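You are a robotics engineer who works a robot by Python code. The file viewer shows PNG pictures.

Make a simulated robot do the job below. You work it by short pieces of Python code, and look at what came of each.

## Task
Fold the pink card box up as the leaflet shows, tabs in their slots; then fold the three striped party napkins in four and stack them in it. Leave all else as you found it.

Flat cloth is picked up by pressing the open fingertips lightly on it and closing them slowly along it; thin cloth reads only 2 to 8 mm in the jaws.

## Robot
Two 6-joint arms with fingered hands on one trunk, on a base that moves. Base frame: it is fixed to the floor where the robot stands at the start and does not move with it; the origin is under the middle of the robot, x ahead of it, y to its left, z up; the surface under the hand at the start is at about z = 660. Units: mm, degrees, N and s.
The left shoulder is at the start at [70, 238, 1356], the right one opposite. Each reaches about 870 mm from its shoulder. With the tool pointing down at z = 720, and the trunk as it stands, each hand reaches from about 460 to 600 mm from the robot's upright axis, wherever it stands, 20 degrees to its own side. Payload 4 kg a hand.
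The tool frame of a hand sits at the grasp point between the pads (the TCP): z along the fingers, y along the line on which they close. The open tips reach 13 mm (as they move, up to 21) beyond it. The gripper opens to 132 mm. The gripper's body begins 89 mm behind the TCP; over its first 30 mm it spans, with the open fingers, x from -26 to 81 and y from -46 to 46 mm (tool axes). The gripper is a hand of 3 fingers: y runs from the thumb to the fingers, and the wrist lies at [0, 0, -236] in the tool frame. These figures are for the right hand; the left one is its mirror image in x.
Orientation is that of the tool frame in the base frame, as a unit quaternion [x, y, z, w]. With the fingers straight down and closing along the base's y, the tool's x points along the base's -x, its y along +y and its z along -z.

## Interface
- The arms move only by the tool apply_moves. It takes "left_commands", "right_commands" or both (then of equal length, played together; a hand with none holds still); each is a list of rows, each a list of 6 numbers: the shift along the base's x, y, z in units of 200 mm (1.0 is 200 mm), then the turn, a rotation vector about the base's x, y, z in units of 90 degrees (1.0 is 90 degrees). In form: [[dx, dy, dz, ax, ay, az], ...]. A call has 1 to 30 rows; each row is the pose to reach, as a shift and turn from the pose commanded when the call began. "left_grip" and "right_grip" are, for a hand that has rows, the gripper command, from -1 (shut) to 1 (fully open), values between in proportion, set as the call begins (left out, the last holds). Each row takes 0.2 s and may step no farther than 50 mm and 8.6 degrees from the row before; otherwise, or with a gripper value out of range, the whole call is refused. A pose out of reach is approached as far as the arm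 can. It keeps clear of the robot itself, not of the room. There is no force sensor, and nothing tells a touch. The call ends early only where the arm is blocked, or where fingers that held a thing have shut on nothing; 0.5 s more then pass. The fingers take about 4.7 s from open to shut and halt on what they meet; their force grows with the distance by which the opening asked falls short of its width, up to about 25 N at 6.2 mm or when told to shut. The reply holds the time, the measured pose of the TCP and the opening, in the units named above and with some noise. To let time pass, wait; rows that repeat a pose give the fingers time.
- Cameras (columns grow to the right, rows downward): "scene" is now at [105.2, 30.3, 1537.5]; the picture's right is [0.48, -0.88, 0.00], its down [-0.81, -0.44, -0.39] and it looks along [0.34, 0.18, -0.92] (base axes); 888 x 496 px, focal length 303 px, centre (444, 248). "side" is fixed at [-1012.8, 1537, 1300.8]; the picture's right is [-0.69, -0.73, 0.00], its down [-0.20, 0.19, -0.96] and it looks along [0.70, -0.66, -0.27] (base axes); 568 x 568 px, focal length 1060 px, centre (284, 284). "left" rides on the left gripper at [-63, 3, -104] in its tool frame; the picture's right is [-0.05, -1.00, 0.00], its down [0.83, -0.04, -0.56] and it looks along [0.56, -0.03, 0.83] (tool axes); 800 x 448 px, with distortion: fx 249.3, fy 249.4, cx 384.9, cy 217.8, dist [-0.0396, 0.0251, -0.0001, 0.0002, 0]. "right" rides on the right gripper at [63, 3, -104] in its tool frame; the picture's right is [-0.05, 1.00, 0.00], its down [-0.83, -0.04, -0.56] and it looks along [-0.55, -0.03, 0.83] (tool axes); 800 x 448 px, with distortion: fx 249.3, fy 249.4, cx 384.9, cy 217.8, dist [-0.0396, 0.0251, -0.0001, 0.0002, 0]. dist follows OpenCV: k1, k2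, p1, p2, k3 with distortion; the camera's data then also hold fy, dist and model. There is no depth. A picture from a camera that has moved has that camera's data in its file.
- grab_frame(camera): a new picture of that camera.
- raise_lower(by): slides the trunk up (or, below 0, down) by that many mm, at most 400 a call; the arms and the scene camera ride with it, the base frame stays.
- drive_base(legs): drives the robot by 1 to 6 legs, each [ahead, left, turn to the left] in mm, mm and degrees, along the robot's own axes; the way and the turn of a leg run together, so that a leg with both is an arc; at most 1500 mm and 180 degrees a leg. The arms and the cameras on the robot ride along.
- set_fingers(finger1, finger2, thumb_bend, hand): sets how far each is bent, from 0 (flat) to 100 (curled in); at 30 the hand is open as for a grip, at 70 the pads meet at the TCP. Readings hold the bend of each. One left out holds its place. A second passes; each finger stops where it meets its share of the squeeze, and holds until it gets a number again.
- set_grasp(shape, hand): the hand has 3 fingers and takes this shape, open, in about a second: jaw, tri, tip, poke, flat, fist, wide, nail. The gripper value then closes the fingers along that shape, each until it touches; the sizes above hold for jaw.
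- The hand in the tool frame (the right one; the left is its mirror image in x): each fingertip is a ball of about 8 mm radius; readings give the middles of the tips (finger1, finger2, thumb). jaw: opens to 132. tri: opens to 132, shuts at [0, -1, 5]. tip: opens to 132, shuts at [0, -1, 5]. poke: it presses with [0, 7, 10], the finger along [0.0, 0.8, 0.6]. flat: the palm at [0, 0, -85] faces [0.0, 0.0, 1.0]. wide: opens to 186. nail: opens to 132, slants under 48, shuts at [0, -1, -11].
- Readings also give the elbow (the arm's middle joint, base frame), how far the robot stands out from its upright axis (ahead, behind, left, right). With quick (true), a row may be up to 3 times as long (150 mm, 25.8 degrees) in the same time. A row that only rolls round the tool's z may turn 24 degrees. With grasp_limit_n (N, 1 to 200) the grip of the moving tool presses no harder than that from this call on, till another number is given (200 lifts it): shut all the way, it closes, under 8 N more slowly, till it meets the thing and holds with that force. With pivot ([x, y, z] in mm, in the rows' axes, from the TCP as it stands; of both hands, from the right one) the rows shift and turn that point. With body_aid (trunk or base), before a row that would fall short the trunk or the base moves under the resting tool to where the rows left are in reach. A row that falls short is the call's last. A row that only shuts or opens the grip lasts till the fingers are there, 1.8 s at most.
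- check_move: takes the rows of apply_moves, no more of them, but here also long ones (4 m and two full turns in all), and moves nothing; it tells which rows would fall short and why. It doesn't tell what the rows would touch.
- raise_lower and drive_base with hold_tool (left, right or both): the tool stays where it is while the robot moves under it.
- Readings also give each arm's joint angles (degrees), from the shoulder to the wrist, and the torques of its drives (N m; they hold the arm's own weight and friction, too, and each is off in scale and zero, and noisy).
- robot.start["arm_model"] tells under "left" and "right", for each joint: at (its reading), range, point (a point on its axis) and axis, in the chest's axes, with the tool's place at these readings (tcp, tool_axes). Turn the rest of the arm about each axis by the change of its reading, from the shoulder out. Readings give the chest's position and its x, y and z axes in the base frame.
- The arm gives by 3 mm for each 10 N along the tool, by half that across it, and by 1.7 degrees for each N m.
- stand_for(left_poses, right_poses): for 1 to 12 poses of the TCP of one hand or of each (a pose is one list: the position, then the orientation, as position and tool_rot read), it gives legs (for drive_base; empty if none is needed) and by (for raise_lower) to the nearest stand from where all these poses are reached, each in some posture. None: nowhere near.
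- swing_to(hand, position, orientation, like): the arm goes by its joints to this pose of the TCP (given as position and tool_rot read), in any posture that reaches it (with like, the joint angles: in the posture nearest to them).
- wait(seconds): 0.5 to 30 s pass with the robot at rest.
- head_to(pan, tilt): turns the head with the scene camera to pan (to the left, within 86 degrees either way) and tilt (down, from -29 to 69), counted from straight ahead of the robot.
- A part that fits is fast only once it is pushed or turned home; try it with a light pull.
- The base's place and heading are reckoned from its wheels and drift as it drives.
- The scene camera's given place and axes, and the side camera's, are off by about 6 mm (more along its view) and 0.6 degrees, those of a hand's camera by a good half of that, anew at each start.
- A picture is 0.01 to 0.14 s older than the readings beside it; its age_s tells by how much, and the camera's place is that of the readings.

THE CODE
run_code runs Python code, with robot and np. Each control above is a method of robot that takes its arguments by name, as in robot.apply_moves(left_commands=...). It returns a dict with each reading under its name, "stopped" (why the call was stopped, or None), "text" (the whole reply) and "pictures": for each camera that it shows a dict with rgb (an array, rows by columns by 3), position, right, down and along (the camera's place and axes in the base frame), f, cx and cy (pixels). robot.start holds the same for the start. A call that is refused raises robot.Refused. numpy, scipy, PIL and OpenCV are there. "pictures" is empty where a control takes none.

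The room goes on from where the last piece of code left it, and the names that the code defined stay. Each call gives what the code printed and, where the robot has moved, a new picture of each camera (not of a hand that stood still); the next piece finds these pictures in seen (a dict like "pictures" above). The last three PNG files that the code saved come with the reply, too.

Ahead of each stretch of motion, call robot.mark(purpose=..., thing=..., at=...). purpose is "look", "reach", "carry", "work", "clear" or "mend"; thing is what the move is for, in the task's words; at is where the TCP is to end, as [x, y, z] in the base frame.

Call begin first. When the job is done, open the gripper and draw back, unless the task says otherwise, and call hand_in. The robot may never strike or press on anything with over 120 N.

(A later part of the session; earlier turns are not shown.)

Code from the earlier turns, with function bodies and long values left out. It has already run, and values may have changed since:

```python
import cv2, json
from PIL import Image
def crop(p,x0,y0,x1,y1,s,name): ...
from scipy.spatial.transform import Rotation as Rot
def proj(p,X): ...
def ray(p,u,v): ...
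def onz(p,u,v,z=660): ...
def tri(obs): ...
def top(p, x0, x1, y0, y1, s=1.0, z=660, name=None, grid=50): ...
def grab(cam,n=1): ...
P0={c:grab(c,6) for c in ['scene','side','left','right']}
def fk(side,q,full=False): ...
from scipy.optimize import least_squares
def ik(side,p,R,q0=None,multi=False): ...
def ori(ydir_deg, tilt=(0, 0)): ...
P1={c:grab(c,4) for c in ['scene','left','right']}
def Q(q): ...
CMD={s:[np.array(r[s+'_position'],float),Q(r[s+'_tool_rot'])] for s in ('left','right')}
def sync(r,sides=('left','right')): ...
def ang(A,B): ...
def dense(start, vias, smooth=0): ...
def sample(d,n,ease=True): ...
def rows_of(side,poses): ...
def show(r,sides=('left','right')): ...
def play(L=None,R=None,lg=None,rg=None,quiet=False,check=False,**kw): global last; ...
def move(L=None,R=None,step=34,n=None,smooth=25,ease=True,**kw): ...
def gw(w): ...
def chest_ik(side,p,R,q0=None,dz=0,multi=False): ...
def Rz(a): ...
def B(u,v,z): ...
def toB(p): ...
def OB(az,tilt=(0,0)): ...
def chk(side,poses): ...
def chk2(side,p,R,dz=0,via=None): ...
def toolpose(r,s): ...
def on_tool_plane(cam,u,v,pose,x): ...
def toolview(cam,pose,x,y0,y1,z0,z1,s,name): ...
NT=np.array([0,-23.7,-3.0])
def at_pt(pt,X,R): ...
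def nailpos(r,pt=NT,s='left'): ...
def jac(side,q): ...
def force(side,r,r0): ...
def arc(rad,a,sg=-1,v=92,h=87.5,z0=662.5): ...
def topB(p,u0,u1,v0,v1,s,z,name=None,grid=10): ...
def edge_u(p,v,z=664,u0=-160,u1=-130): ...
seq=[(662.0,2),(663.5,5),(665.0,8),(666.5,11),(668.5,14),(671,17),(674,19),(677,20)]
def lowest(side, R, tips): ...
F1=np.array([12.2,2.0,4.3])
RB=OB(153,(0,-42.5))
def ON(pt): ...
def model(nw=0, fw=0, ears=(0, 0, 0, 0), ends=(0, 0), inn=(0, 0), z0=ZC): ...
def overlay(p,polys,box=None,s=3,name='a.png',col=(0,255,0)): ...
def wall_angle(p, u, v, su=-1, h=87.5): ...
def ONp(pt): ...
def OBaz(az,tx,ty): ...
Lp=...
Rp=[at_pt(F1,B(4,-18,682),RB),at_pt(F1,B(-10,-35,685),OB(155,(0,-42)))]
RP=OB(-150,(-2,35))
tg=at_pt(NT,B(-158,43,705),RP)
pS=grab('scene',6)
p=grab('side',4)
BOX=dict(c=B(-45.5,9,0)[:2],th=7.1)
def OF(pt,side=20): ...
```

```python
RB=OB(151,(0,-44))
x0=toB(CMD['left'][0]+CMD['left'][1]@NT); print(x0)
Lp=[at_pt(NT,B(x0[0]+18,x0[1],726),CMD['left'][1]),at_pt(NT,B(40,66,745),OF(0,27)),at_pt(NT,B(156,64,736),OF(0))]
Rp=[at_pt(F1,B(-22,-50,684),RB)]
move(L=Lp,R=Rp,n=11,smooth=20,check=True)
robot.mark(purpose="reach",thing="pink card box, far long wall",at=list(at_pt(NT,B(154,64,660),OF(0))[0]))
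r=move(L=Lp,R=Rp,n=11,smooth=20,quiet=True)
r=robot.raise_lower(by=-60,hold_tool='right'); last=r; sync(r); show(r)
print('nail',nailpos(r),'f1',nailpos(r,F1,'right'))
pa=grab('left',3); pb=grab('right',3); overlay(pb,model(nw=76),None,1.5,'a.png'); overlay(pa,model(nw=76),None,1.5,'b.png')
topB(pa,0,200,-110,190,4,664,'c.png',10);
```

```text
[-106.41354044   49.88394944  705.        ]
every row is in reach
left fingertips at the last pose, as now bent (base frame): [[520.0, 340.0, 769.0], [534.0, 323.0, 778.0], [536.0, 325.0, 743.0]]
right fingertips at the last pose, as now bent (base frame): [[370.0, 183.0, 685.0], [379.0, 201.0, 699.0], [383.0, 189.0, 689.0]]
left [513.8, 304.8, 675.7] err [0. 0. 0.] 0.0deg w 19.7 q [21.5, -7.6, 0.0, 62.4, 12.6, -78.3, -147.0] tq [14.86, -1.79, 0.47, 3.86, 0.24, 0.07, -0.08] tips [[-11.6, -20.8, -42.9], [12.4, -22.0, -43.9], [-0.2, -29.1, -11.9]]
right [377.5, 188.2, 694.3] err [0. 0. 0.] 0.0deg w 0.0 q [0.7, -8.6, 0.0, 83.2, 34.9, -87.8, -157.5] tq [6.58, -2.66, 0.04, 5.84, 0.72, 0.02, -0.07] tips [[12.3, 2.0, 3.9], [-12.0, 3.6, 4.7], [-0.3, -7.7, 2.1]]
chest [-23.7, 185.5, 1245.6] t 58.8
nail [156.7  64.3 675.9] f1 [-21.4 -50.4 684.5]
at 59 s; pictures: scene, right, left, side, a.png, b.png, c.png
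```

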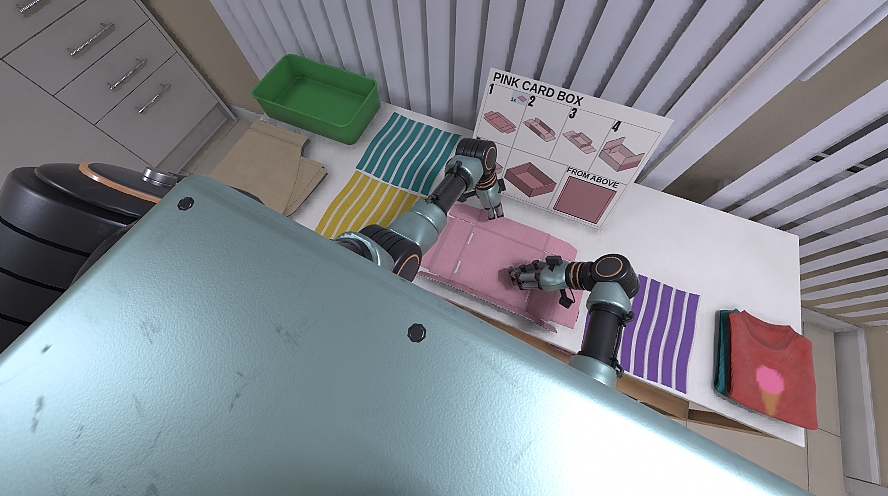

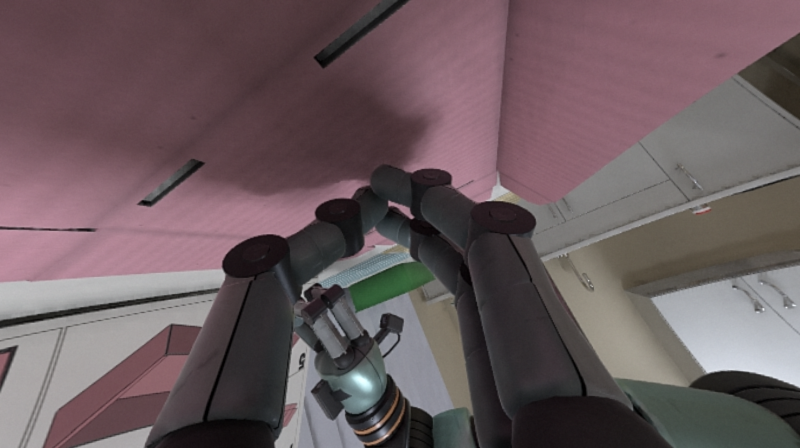

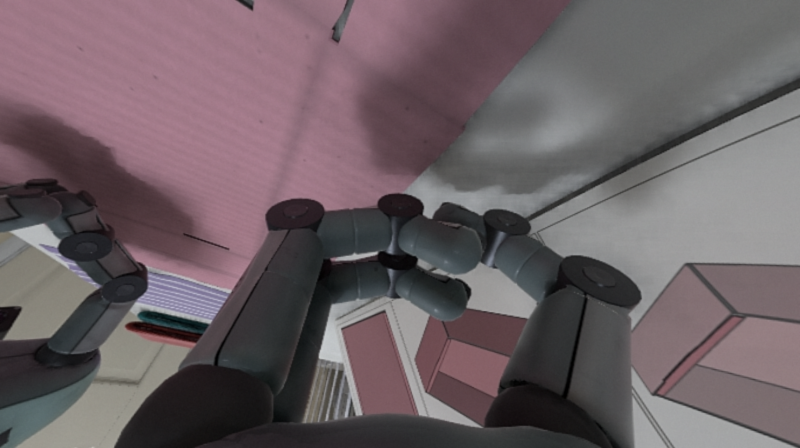

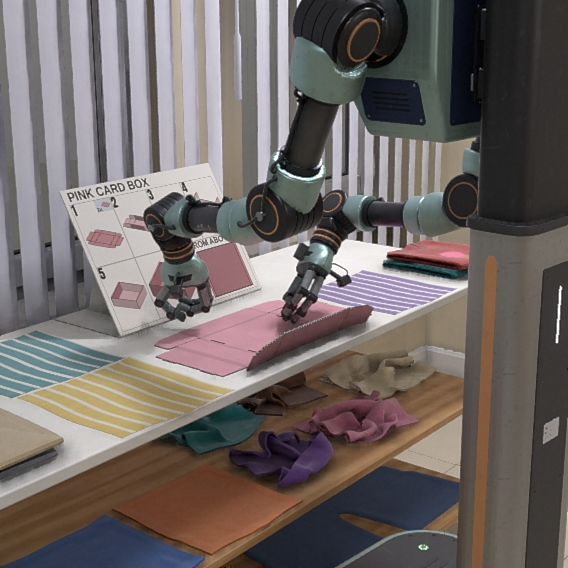

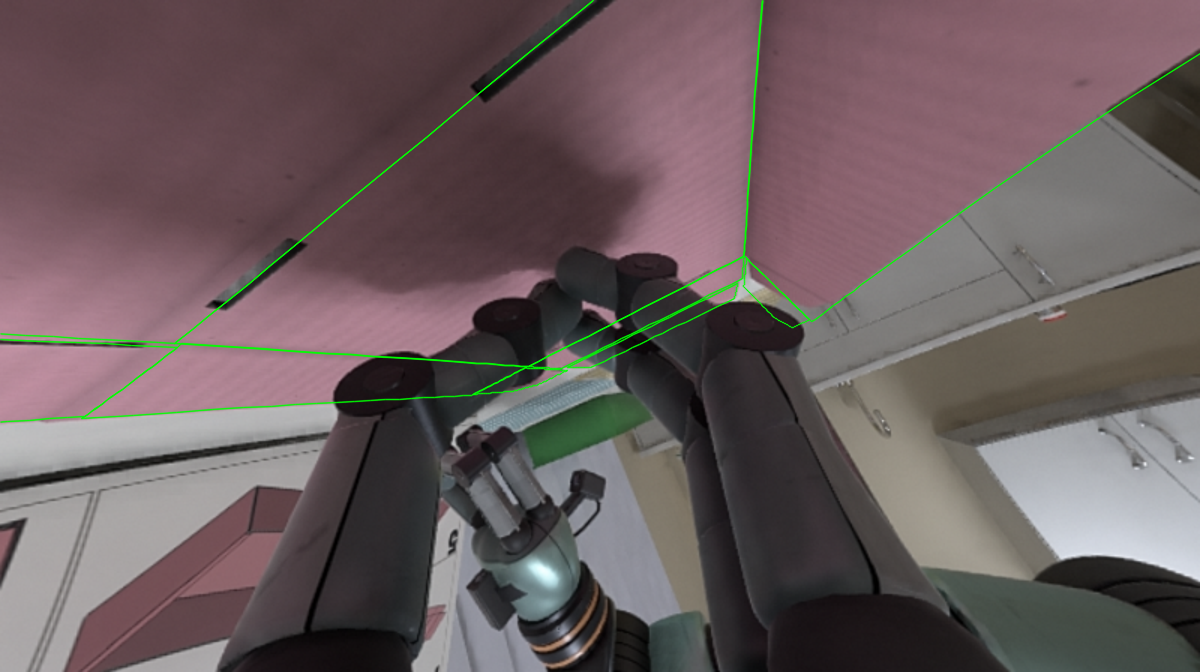

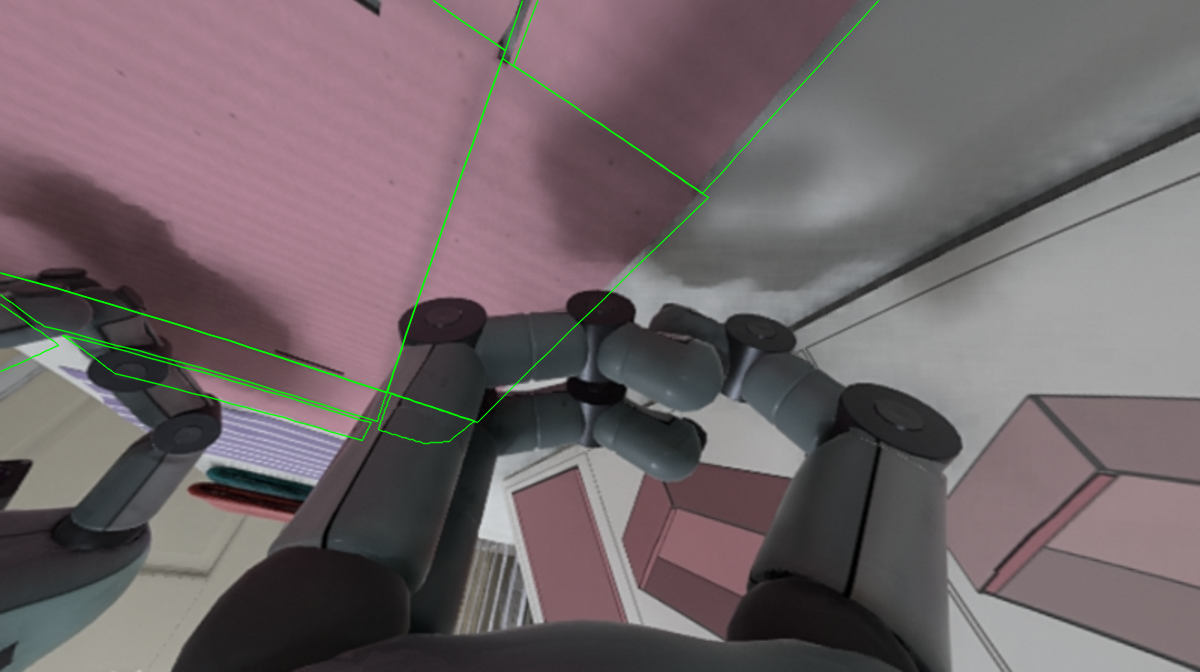

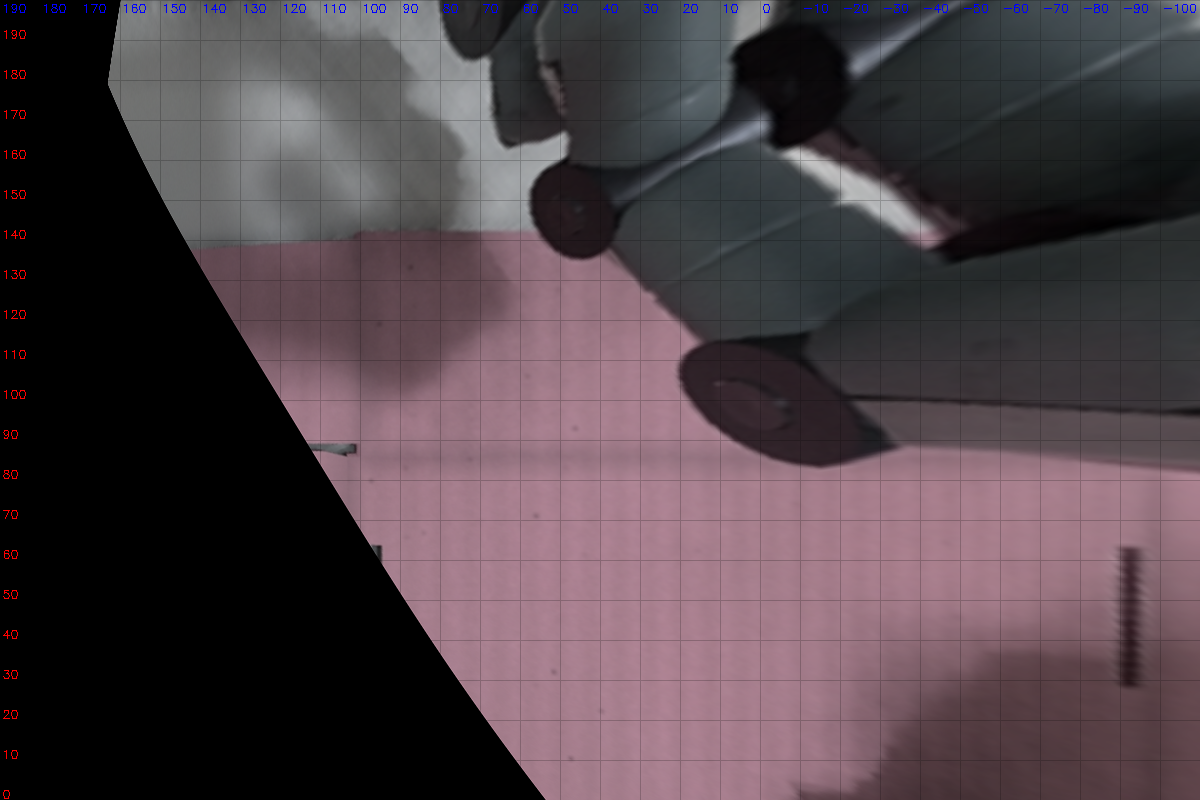

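```python
BOX=dict(c=B(-2.3,0,0)[:2],th=7.1)
robot.mark(purpose="reach",thing="pink card box, far long wall",at=list(at_pt(NT,B(153,64,660),OF(0))[0]))
r=move(L=[at_pt(NT,B(154,64,660),OF(0))],R=[at_pt(F1,B(-20,-50,660),RB)],n=5)
print('nail',nailpos(r),'f1',nailpos(r,F1,'right'))
pa=grab('left',3); e=float(edge_u(pa,70,z=663,u0=130,u1=152)); print('edge',e,[float(edge_u(pa,v,z=663,u0=130,u1=152)) for v in (80,90)])
crop(pa,330,120,530,270,5,'a.png')
```

```text
left [509.2, 304.1, 662.0] err [0.4 0.2 2.3] 0.4deg w 19.2 q [21.7, -7.4, 0.0, 59.1, 13.0, -75.3, -148.3] tq [11.47, -1.44, 0.45, 3.06, 0.17, -0.29, -0.02] tips [[-11.6, -20.8, -42.9], [12.4, -22.0, -43.9], [-0.2, -29.1, -11.9]]
right [379.3, 188.3, 681.4] err [ 2.7 -0.1 11.6] 0.9deg w 0.0 q [2.2, -7.6, 0.0, 78.3, 37.3, -85.1, -159.7] tq [-0.83, 2.62, 0.04, -2.27, -3.79, 1.22, -0.21] tips [[11.5, 5.1, 4.4], [-12.0, 3.6, 4.7], [0.7, -5.9, 2.6]]
chest [-27.5, 184.9, 1246.1] t 60.2
nail [154.5  64.  662.3] f1 [-17.3 -50.3 671.5]
edge 145.2 [145.4, 145.2]
at 60 s; pictures: scene, right, left, side, a.png
```

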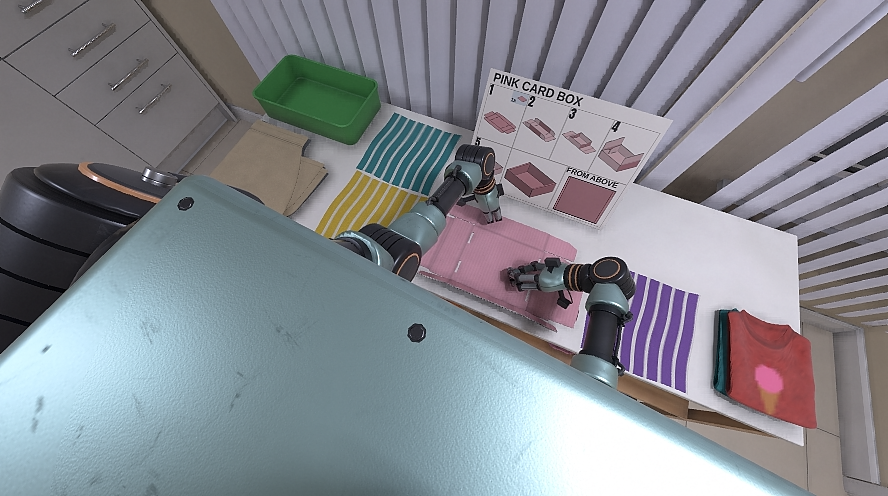

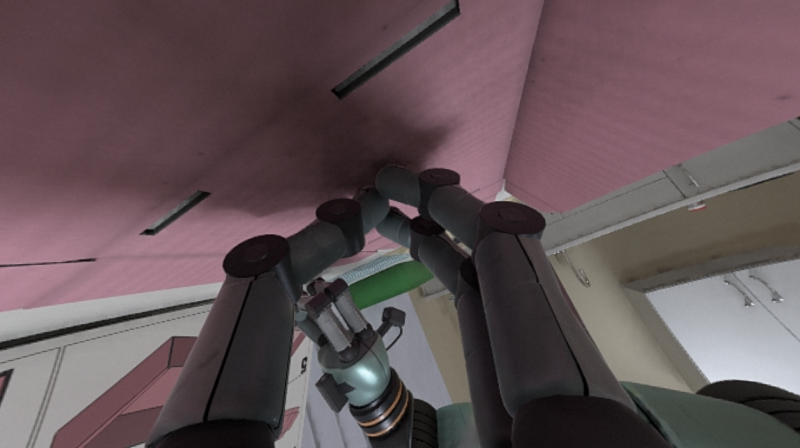

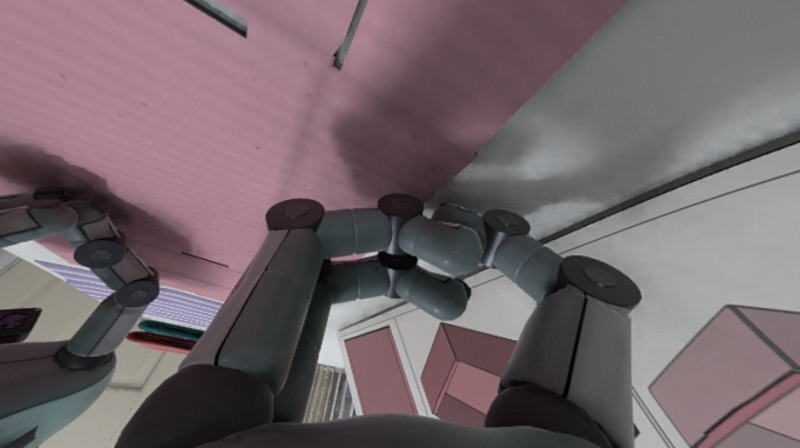

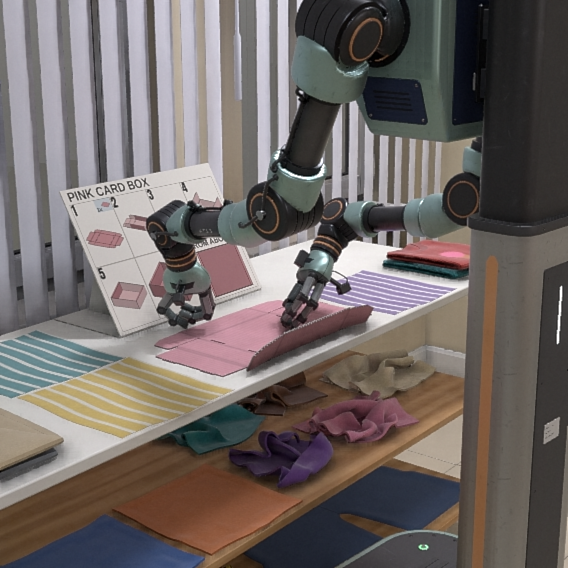

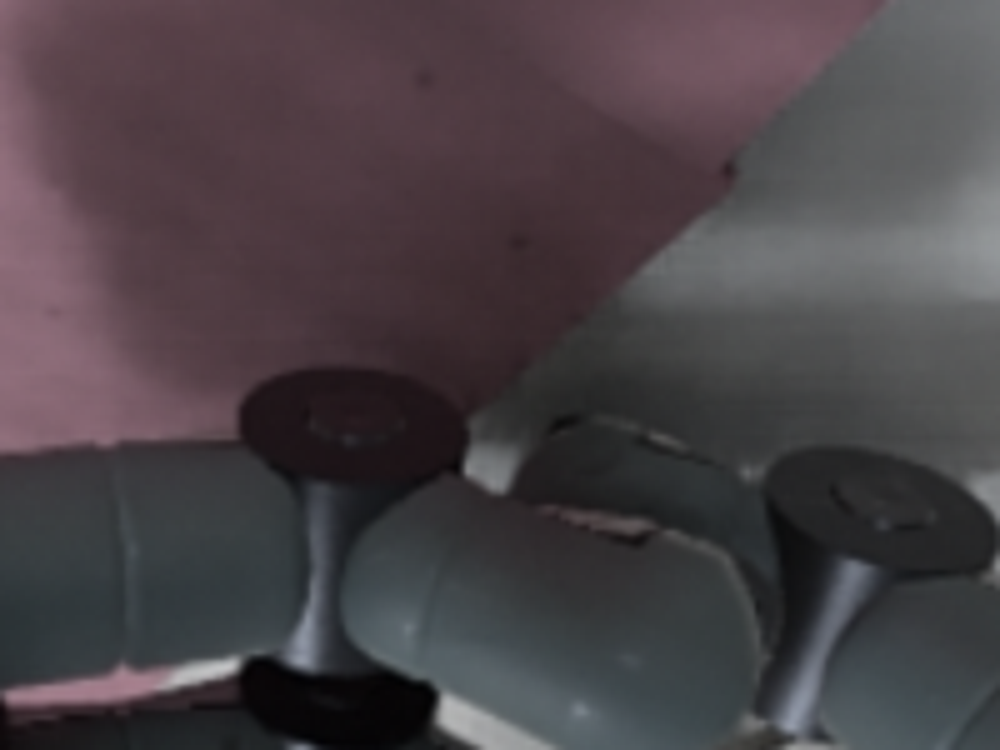

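```python
Ls=[at_pt(NT,B(u,64,659.8),OF(0)) for u in (149,145,142,140)]
for z,pt in seq:
    dz=max(0,z-662.5); u=87.5+np.sqrt(52.4**2-dz**2)
    Ls.append(at_pt(NT,B(u,64,z),OF(pt)))
print(chk('left',Ls))
robot.mark(purpose="work",thing="pink card box, far long wall",at=list(at_pt(NT,arc(47,146,1,64),OF(4,28))[0]))
r=play(L=Ls); print('nail',nailpos(r))
if r['left_fingertips'][2][1]<-30.8:
    A=[(52.5,21,20,20),(52.5,27,20,20),(52.5,34,20,20),(52.5,41,20,20),(52,48,20,20.5),(52,55,20,21),(51.5,62,19,21.5),(51,70,18,22),(50,79,17,23),(48.5,88,16,24),(47,98,14,25),(47,109,12,26),(47,120,10,27),(47,130,8,27.5),(47,138,6,28),(47,143,5,28),(47,145,5,28)]
    Ls=[at_pt(NT,arc(rad,a,1,64,z0=663),OF(pt,sd)) for rad,a,pt,sd in A]
    print(chk('left',Ls))
    r=play(L=Ls); print('nail',nailpos(r))
p=grab('side',4); crop(p,135,265,400,390,5.5,'c.png')
pb=grab('right',3); overlay(pb,model(nw=76,fw=138),None,1.5,'a.png')
```

```text
every row is in reach
left [495.0, 304.3, 685.1] err [1.8 0.8 0.6] 0.7deg w 23.0 q [37.4, -4.6, 0.0, 36.3, 21.4, -87.4, -148.4] tq [15.06, -2.56, 0.48, 2.51, 0.58, -1.5, 0.05] tips [[-11.6, -20.8, -42.9], [12.4, -22.0, -43.9], [-0.4, -34.6, -10.3]]
chest [-25.4, 185.4, 1245.7] t 63.1
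nail [139.9  64.5 677.8]
every row is in reach
left [404.0, 291.8, 692.8] err [-0.4  0.2 -0.4] 0.4deg w 20.0 q [3.4, -5.9, 0.0, 86.5, 23.0, -89.5, -147.8] tq [10.23, -1.53, 0.42, 4.01, 0.42, 0.0, -0.07] tips [[-11.6, -20.8, -42.9], [12.4, -22.0, -43.9], [-0.4, -28.7, -11.8]]
chest [-27.2, 185.2, 1245.7] t 67.5
nail [ 48.7  64.1 689.5]
at 67 s; pictures: scene, left, side, c.png, a.png
```

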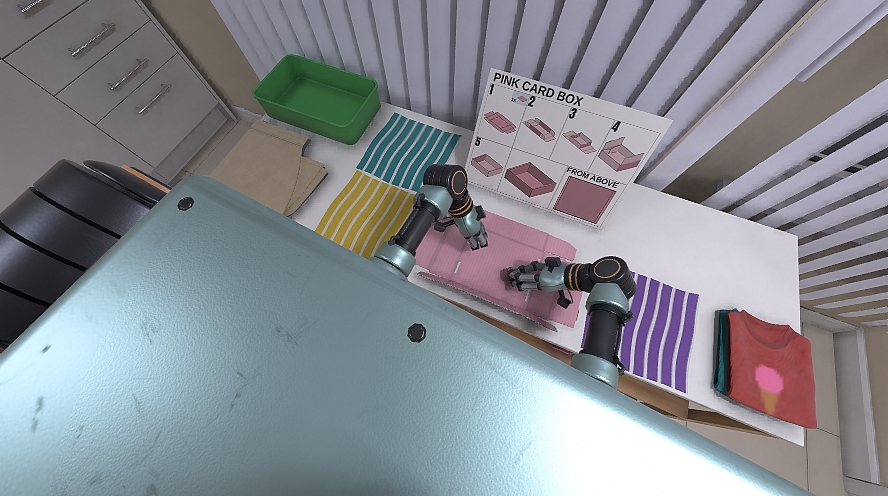

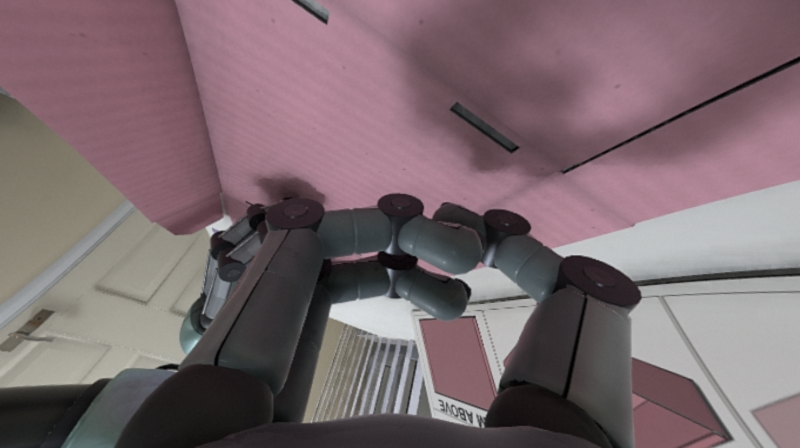

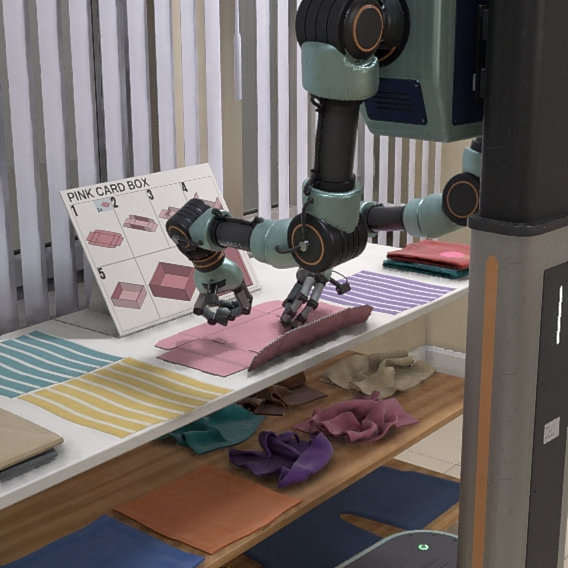

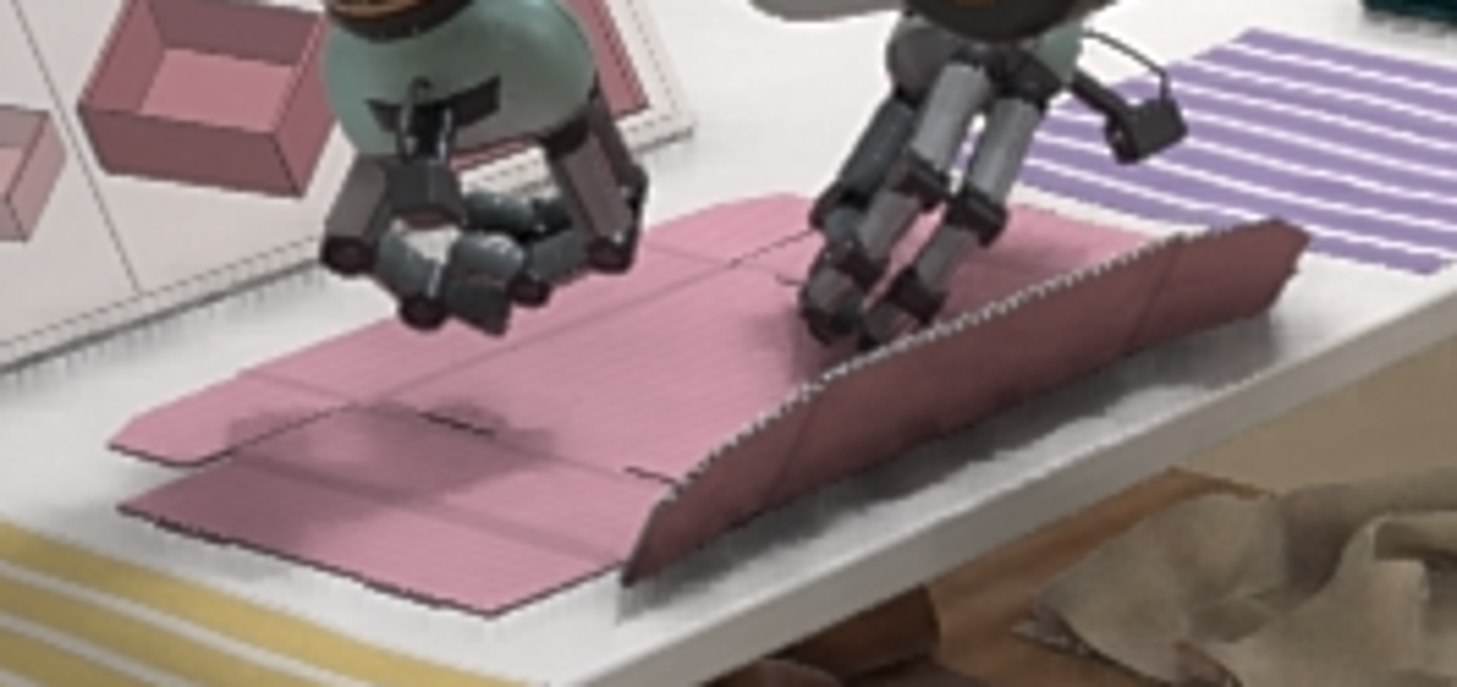

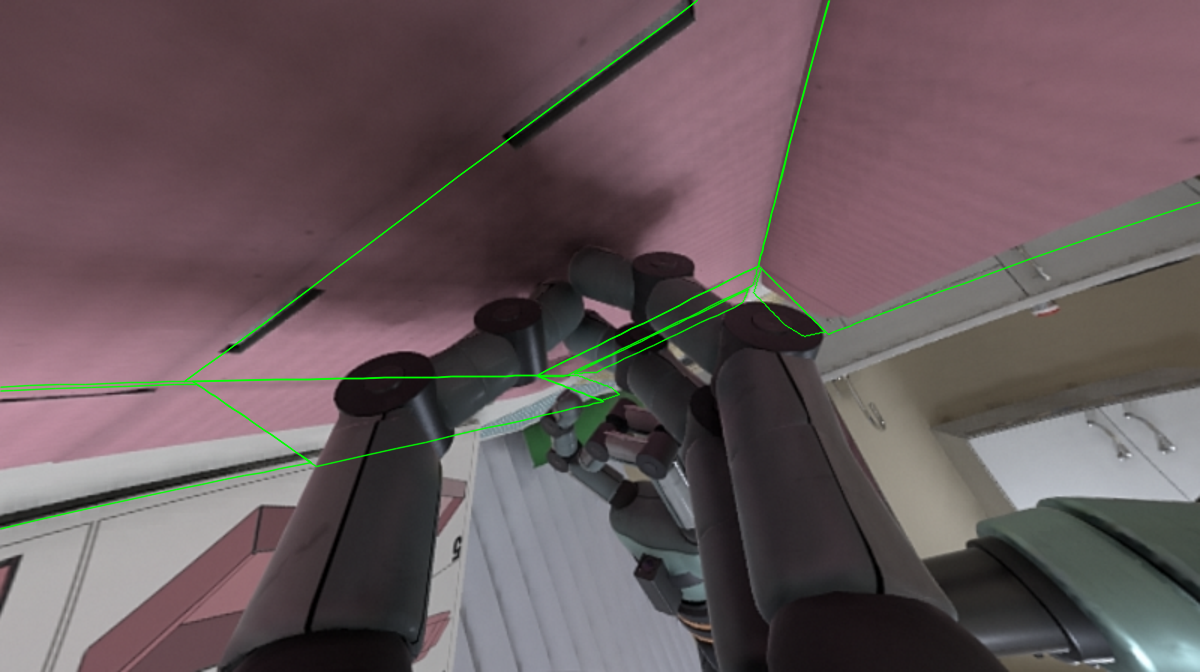

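```python
robot.mark(purpose="mend",thing="pink card box, far long wall",at=list(at_pt(NT,B(152,64,660),OF(0))[0]))
r=move(L=[at_pt(NT,B(120,64,688),OF(1,23)),at_pt(NT,B(152,64,678),OF(0)),at_pt(NT,B(152,64,660),OF(0))],R=[at_pt(F1,B(-20,-50,657.5),RB)],n=8,smooth=8)
print('nail',nailpos(r),'f1',nailpos(r,F1,'right'))
pa=grab('left',3); print('edge',[float(edge_u(pa,v,z=663,u0=128,u1=150)) for v in (72,80,90)])
topB(pa,0,200,-110,190,4,663,'a.png',10)
topB(grab('scene',6),-160,200,-270,270,2.8,664,'b.png',20);
```

```text
left [508.0, 304.4, 661.3] err [1.2 0.7 1.6] 0.3deg w 18.6 q [21.5, -7.4, 0.0, 59.3, 12.9, -75.4, -148.3] tq [11.94, -2.51, 0.42, 3.36, 0.01, -0.01, 0.0] tips [[-11.6, -20.8, -42.9], [12.4, -22.0, -43.9], [-0.6, -28.1, -12.6]]
right [379.6, 188.3, 681.1] err [ 3.  -0.1 13.8] 0.9deg w 0.0 q [2.3, -7.5, 0.0, 78.1, 37.5, -85.1, -159.7] tq [-2.02, 3.27, -0.18, -3.33, -4.33, 1.15, -0.3] tips [[12.3, 6.6, 3.4], [-12.0, 3.6, 4.7], [0.7, -5.9, 2.6]]
chest [-27.6, 185.2, 1245.9] t 69.5
nail [153.3  64.5 661.6] f1 [-17.  -50.3 671.2]
edge [143.9, 144.1, 143.6]
at 70 s; pictures: scene, left, side, a.png, b.png
```

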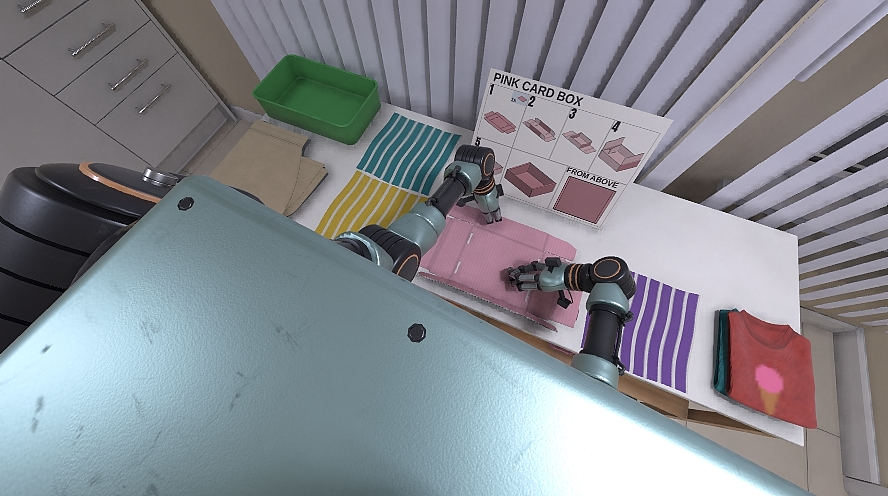

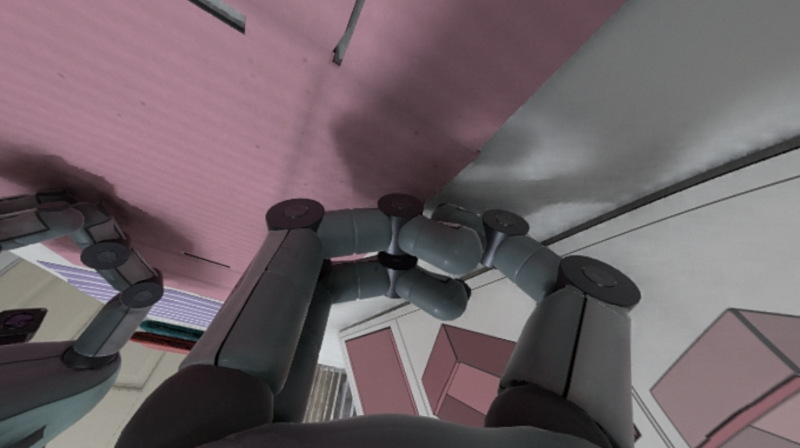

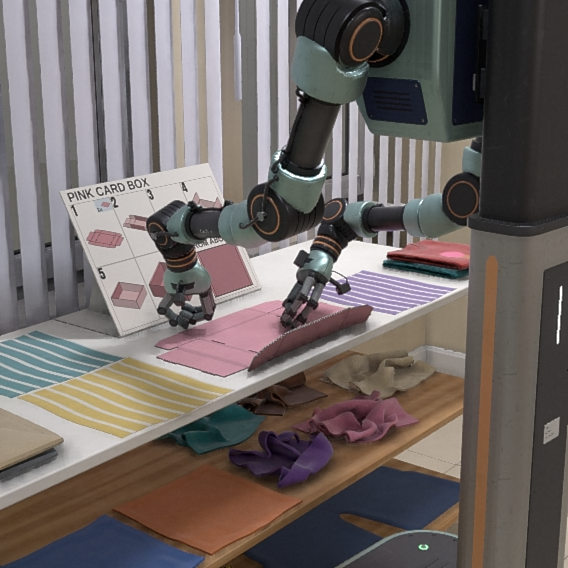

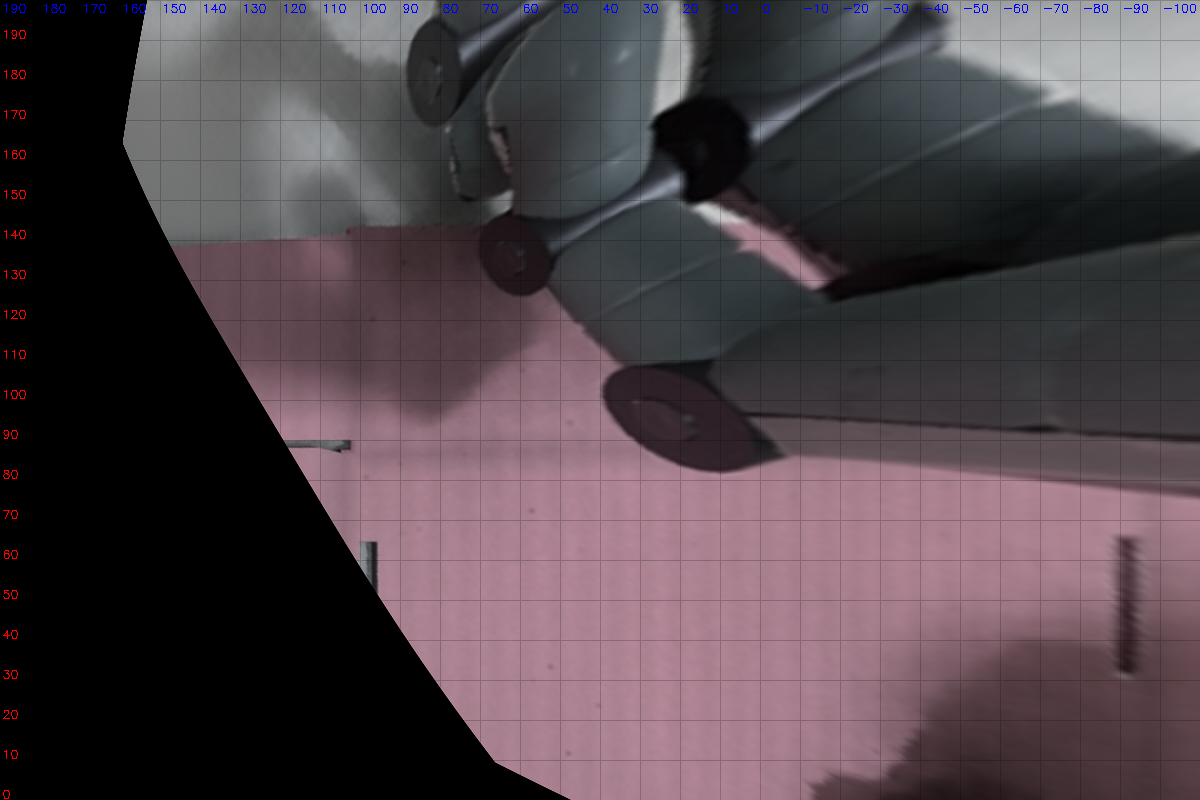

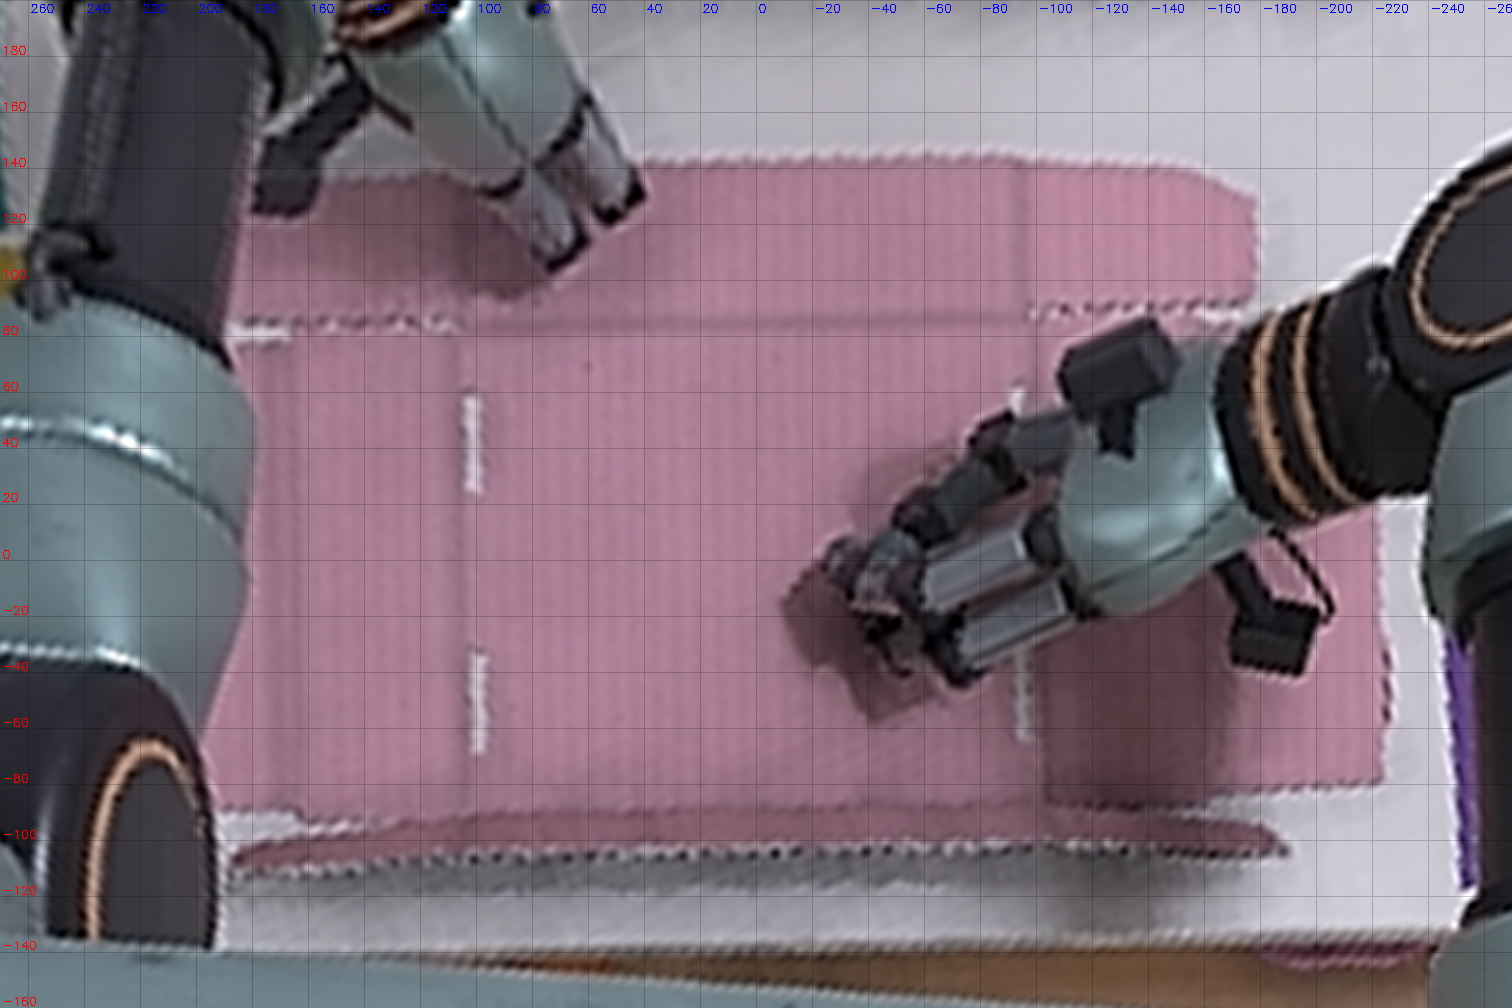

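```python
def B0(u,v,z=663.): return Rz(2.7)@np.array([u,v,z])+[421.5,226,0]
def corr(p,x):
    q=dict(p); A=np.stack([p['right'],p['down'],p['along']],1); A2=A@Rot.from_rotvec(x[:3]).as_matrix()
    q['right'],q['down'],q['along']=A2.T; q['position']=p['position']+A@x[3:]; return q
def calib(sets):
    def f(x): return np.r_[np.concatenate([(proj(corr(p,x),X)-uv).ravel() for p,X,uv in sets])/0.5,x[:3]/np.radians(.6),x[3:]/6]
    s=least_squares(f,np.zeros(6)); print(np.degrees(s.x[:3]).round(2),s.x[3:].round(1),np.abs(s.fun[:-6]*.5).max().round(2)); return s.x
mp=[(81,225),(-81,225),(-81,-225),(81,-225),(-87.5,102.5),(-87.5,-102.5),(87.5,102.5),(87.5,-102.5)]
X=np.array([B0(*m) for m in mp])
uv=np.array([(60,376),(415,496),(1395,159),(1040,69),(730,398),(1182,243),(342,272),(795,135)])/6+[135,285]-0.5
CAL={'side':calib([(P0['side'],X,uv)])}
ap=np.array([(489,455),(326,448),(349,-1),(510,6.5),(325,325),(337,121),(501,334),(511,130)])
uv=proj(P1['scene'],np.c_[ap,np.full(8,662.)])
CAL['scene']=calib([(P1['scene'],X,uv)])
_grab=grab
def G(cam,n=4):
    p=_grab(cam,n); return corr(p,CAL[cam]) if cam in CAL else p
def overlay(p,polys,box=None,s=3,name='a.png',col=(0,255,0)):
    H,W=p['rgb'].shape[:2]; x0,y0,x1,y1=box or (0,0,W,H)
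    im=np.array(Image.fromarray(p['rgb'][y0:y1,x0:x1]).resize((int((x1-x0)*s),int((y1-y0)*s)),Image.BICUBIC))
    for pl in polys:
        for a,b in zip(pl,np.roll(pl,-1,0)):
            Xs=a+np.linspace(0,1,20)[:,None]*(b-a); uv=proj(p,Xs); ok=(np.abs(uv)<2000).all(1)
            d=Xs-p['position']; ok&=(d@p['along'])/np.linalg.norm(d,axis=1)>0.3
            q=((uv+0.5-[x0,y0])*s)
            for i in range(19):
                if ok[i] and ok[i+1]: cv2.line(im,tuple(q[i].round().astype(int).tolist()),tuple(q[i+1].round().astype(int).tolist()),col,1,cv2.LINE_AA)
    Image.fromarray(im).save(name)
BOX=dict(c=B(0,1.5,0)[:2],th=8.1)
ps=G('side',6); pc=G('scene',6)
overlay(ps,model(nw=68,ears=(-10,-10,0,0)),(135,275,400,390),5.5,'a.png')
overlay(pc,model(nw=68,ears=(-10,-10,0,0)),(400,180,610,350),6.5,'b.png')
overlay(G('right'),model(nw=68,ears=(-10,-10,0,0)),None,1.5,'c.png')
```

```text
[-0.12  0.39  0.38] [-3.4  1.9 -6. ] 0.89
[0.09 0.11 0.11] [ 0.9 -1.1 -1. ] 0.37
at 70 s; pictures: a.png, b.png, c.png
```

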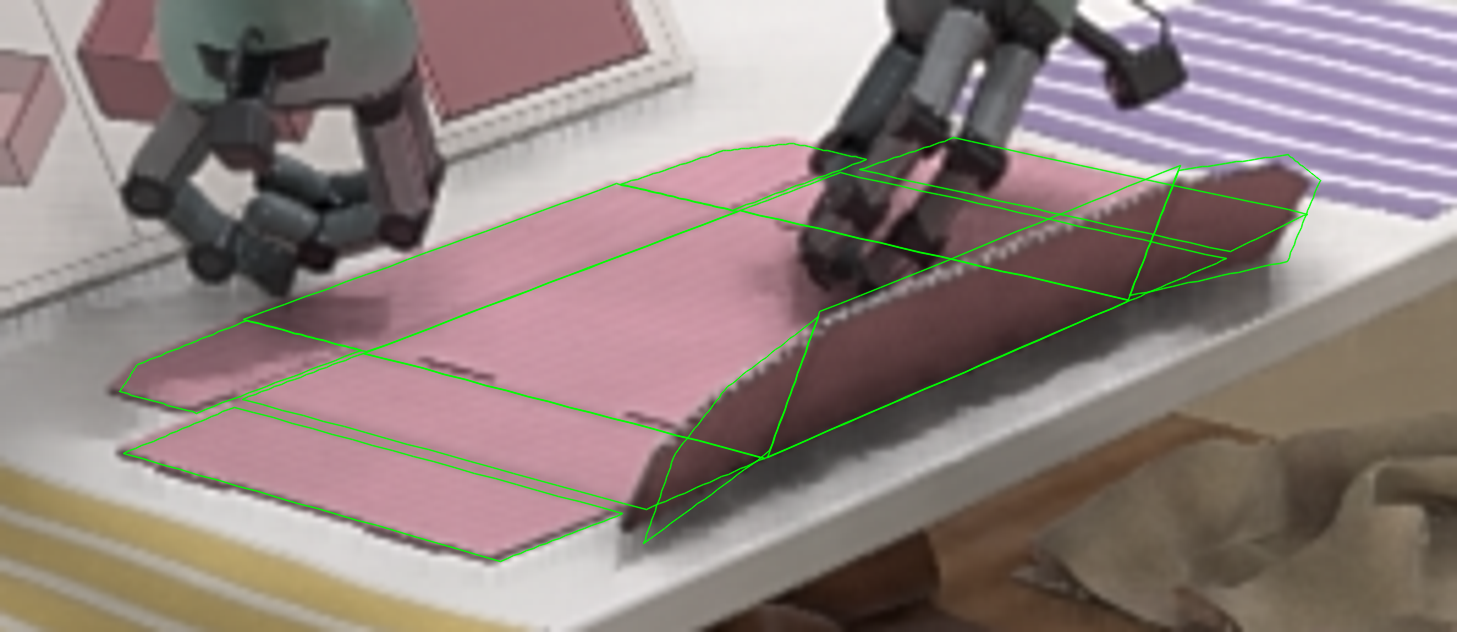

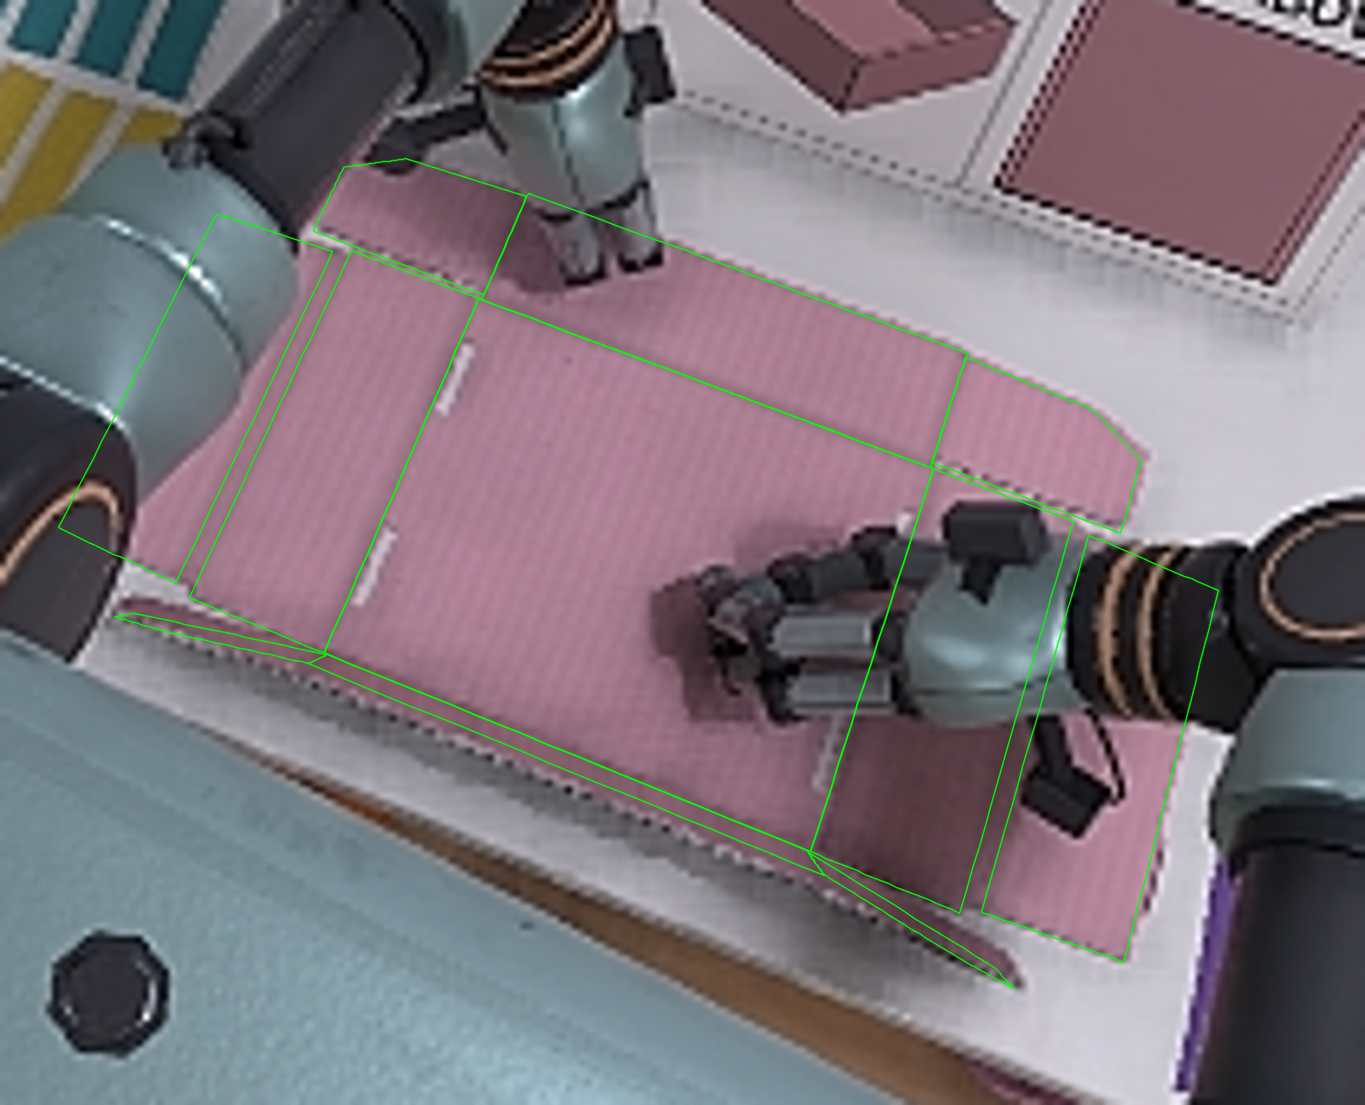

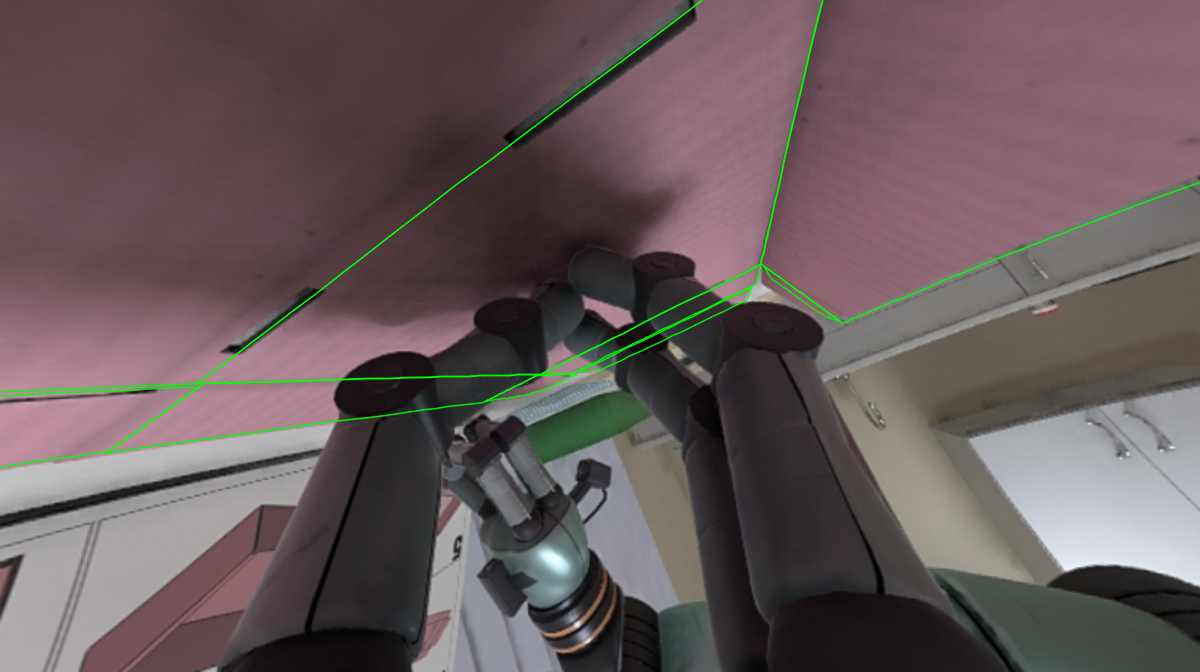

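```python
pa=grab('left',3); print('edge',[float(edge_u(pa,v,z=663,u0=128,u1=150)) for v in (72,80,90)])
Ls=[at_pt(NT,B(u,63,659.8),OF(0)) for u in (149,145,142,139.7)]
for z,pt in seq:
    dz=max(0,z-662.5); u=87.5+np.sqrt((52.0-dz*0.05)**2-dz**2)
    Ls.append(at_pt(NT,B(u,63,z),OF(pt)))
A=[(51,20,21,20),(50.5,24,22,20),(50,28,22,20),(49.5,33,22,20),(49,38,22,20),(48.5,44,22,20.5),(48,50,22,21),(47.5,57,21,21.5)]
L2=[at_pt(NT,arc(rad,a,1,63,z0=662.5),OF(pt,sd)) for rad,a,pt,sd in A]
print(chk('left',Ls+L2))
robot.mark(purpose="work",thing="pink card box, far long wall",at=list(L2[-1][0]))
r=play(L=Ls); print('nail',nailpos(r))
if r['left_fingertips'][2][1]<-30.8:
    pm=G('side',2); crop(pm,135,265,400,390,5.5,'a.png')
    r=play(L=L2); print('nail',nailpos(r))
ps=G('side',4); overlay(ps,model(nw=65,fw=45,ears=(-4,-4,0,0)),(135,265,400,390),5.5,'b.png')
```

```text
edge [145.2, 145.1, 145.0]
every row is in reach
left [494.4, 306.8, 684.5] err [ 3.6  1.1 -0. ] 0.5deg w 23.0 q [36.9, -4.3, 0.0, 37.0, 21.9, -87.4, -147.6] tq [14.55, -1.81, 0.49, 2.13, 0.35, -1.48, 0.15] tips [[-11.6, -20.8, -42.9], [12.4, -22.0, -43.9], [-0.7, -34.8, -10.6]]
chest [-25.7, 185.4, 1245.8] t 72.2
nail [140.5  63.5 677.2]
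left [467.4, 303.1, 709.9] err [-0.4  0.4 -0.6] 0.1deg w 20.0 q [28.7, -4.3, 0.0, 54.5, 23.5, -97.4, -144.1] tq [16.73, -0.92, 0.51, 3.66, 0.38, -0.22, -0.02] tips [[-11.6, -20.8, -42.9], [12.4, -22.0, -43.9], [0.0, -28.7, -13.0]]
chest [-27.2, 185.4, 1245.8] t 74.2
nail [113.   63.5 701.7]
at 74 s; pictures: scene, left, side, a.png, b.png
```

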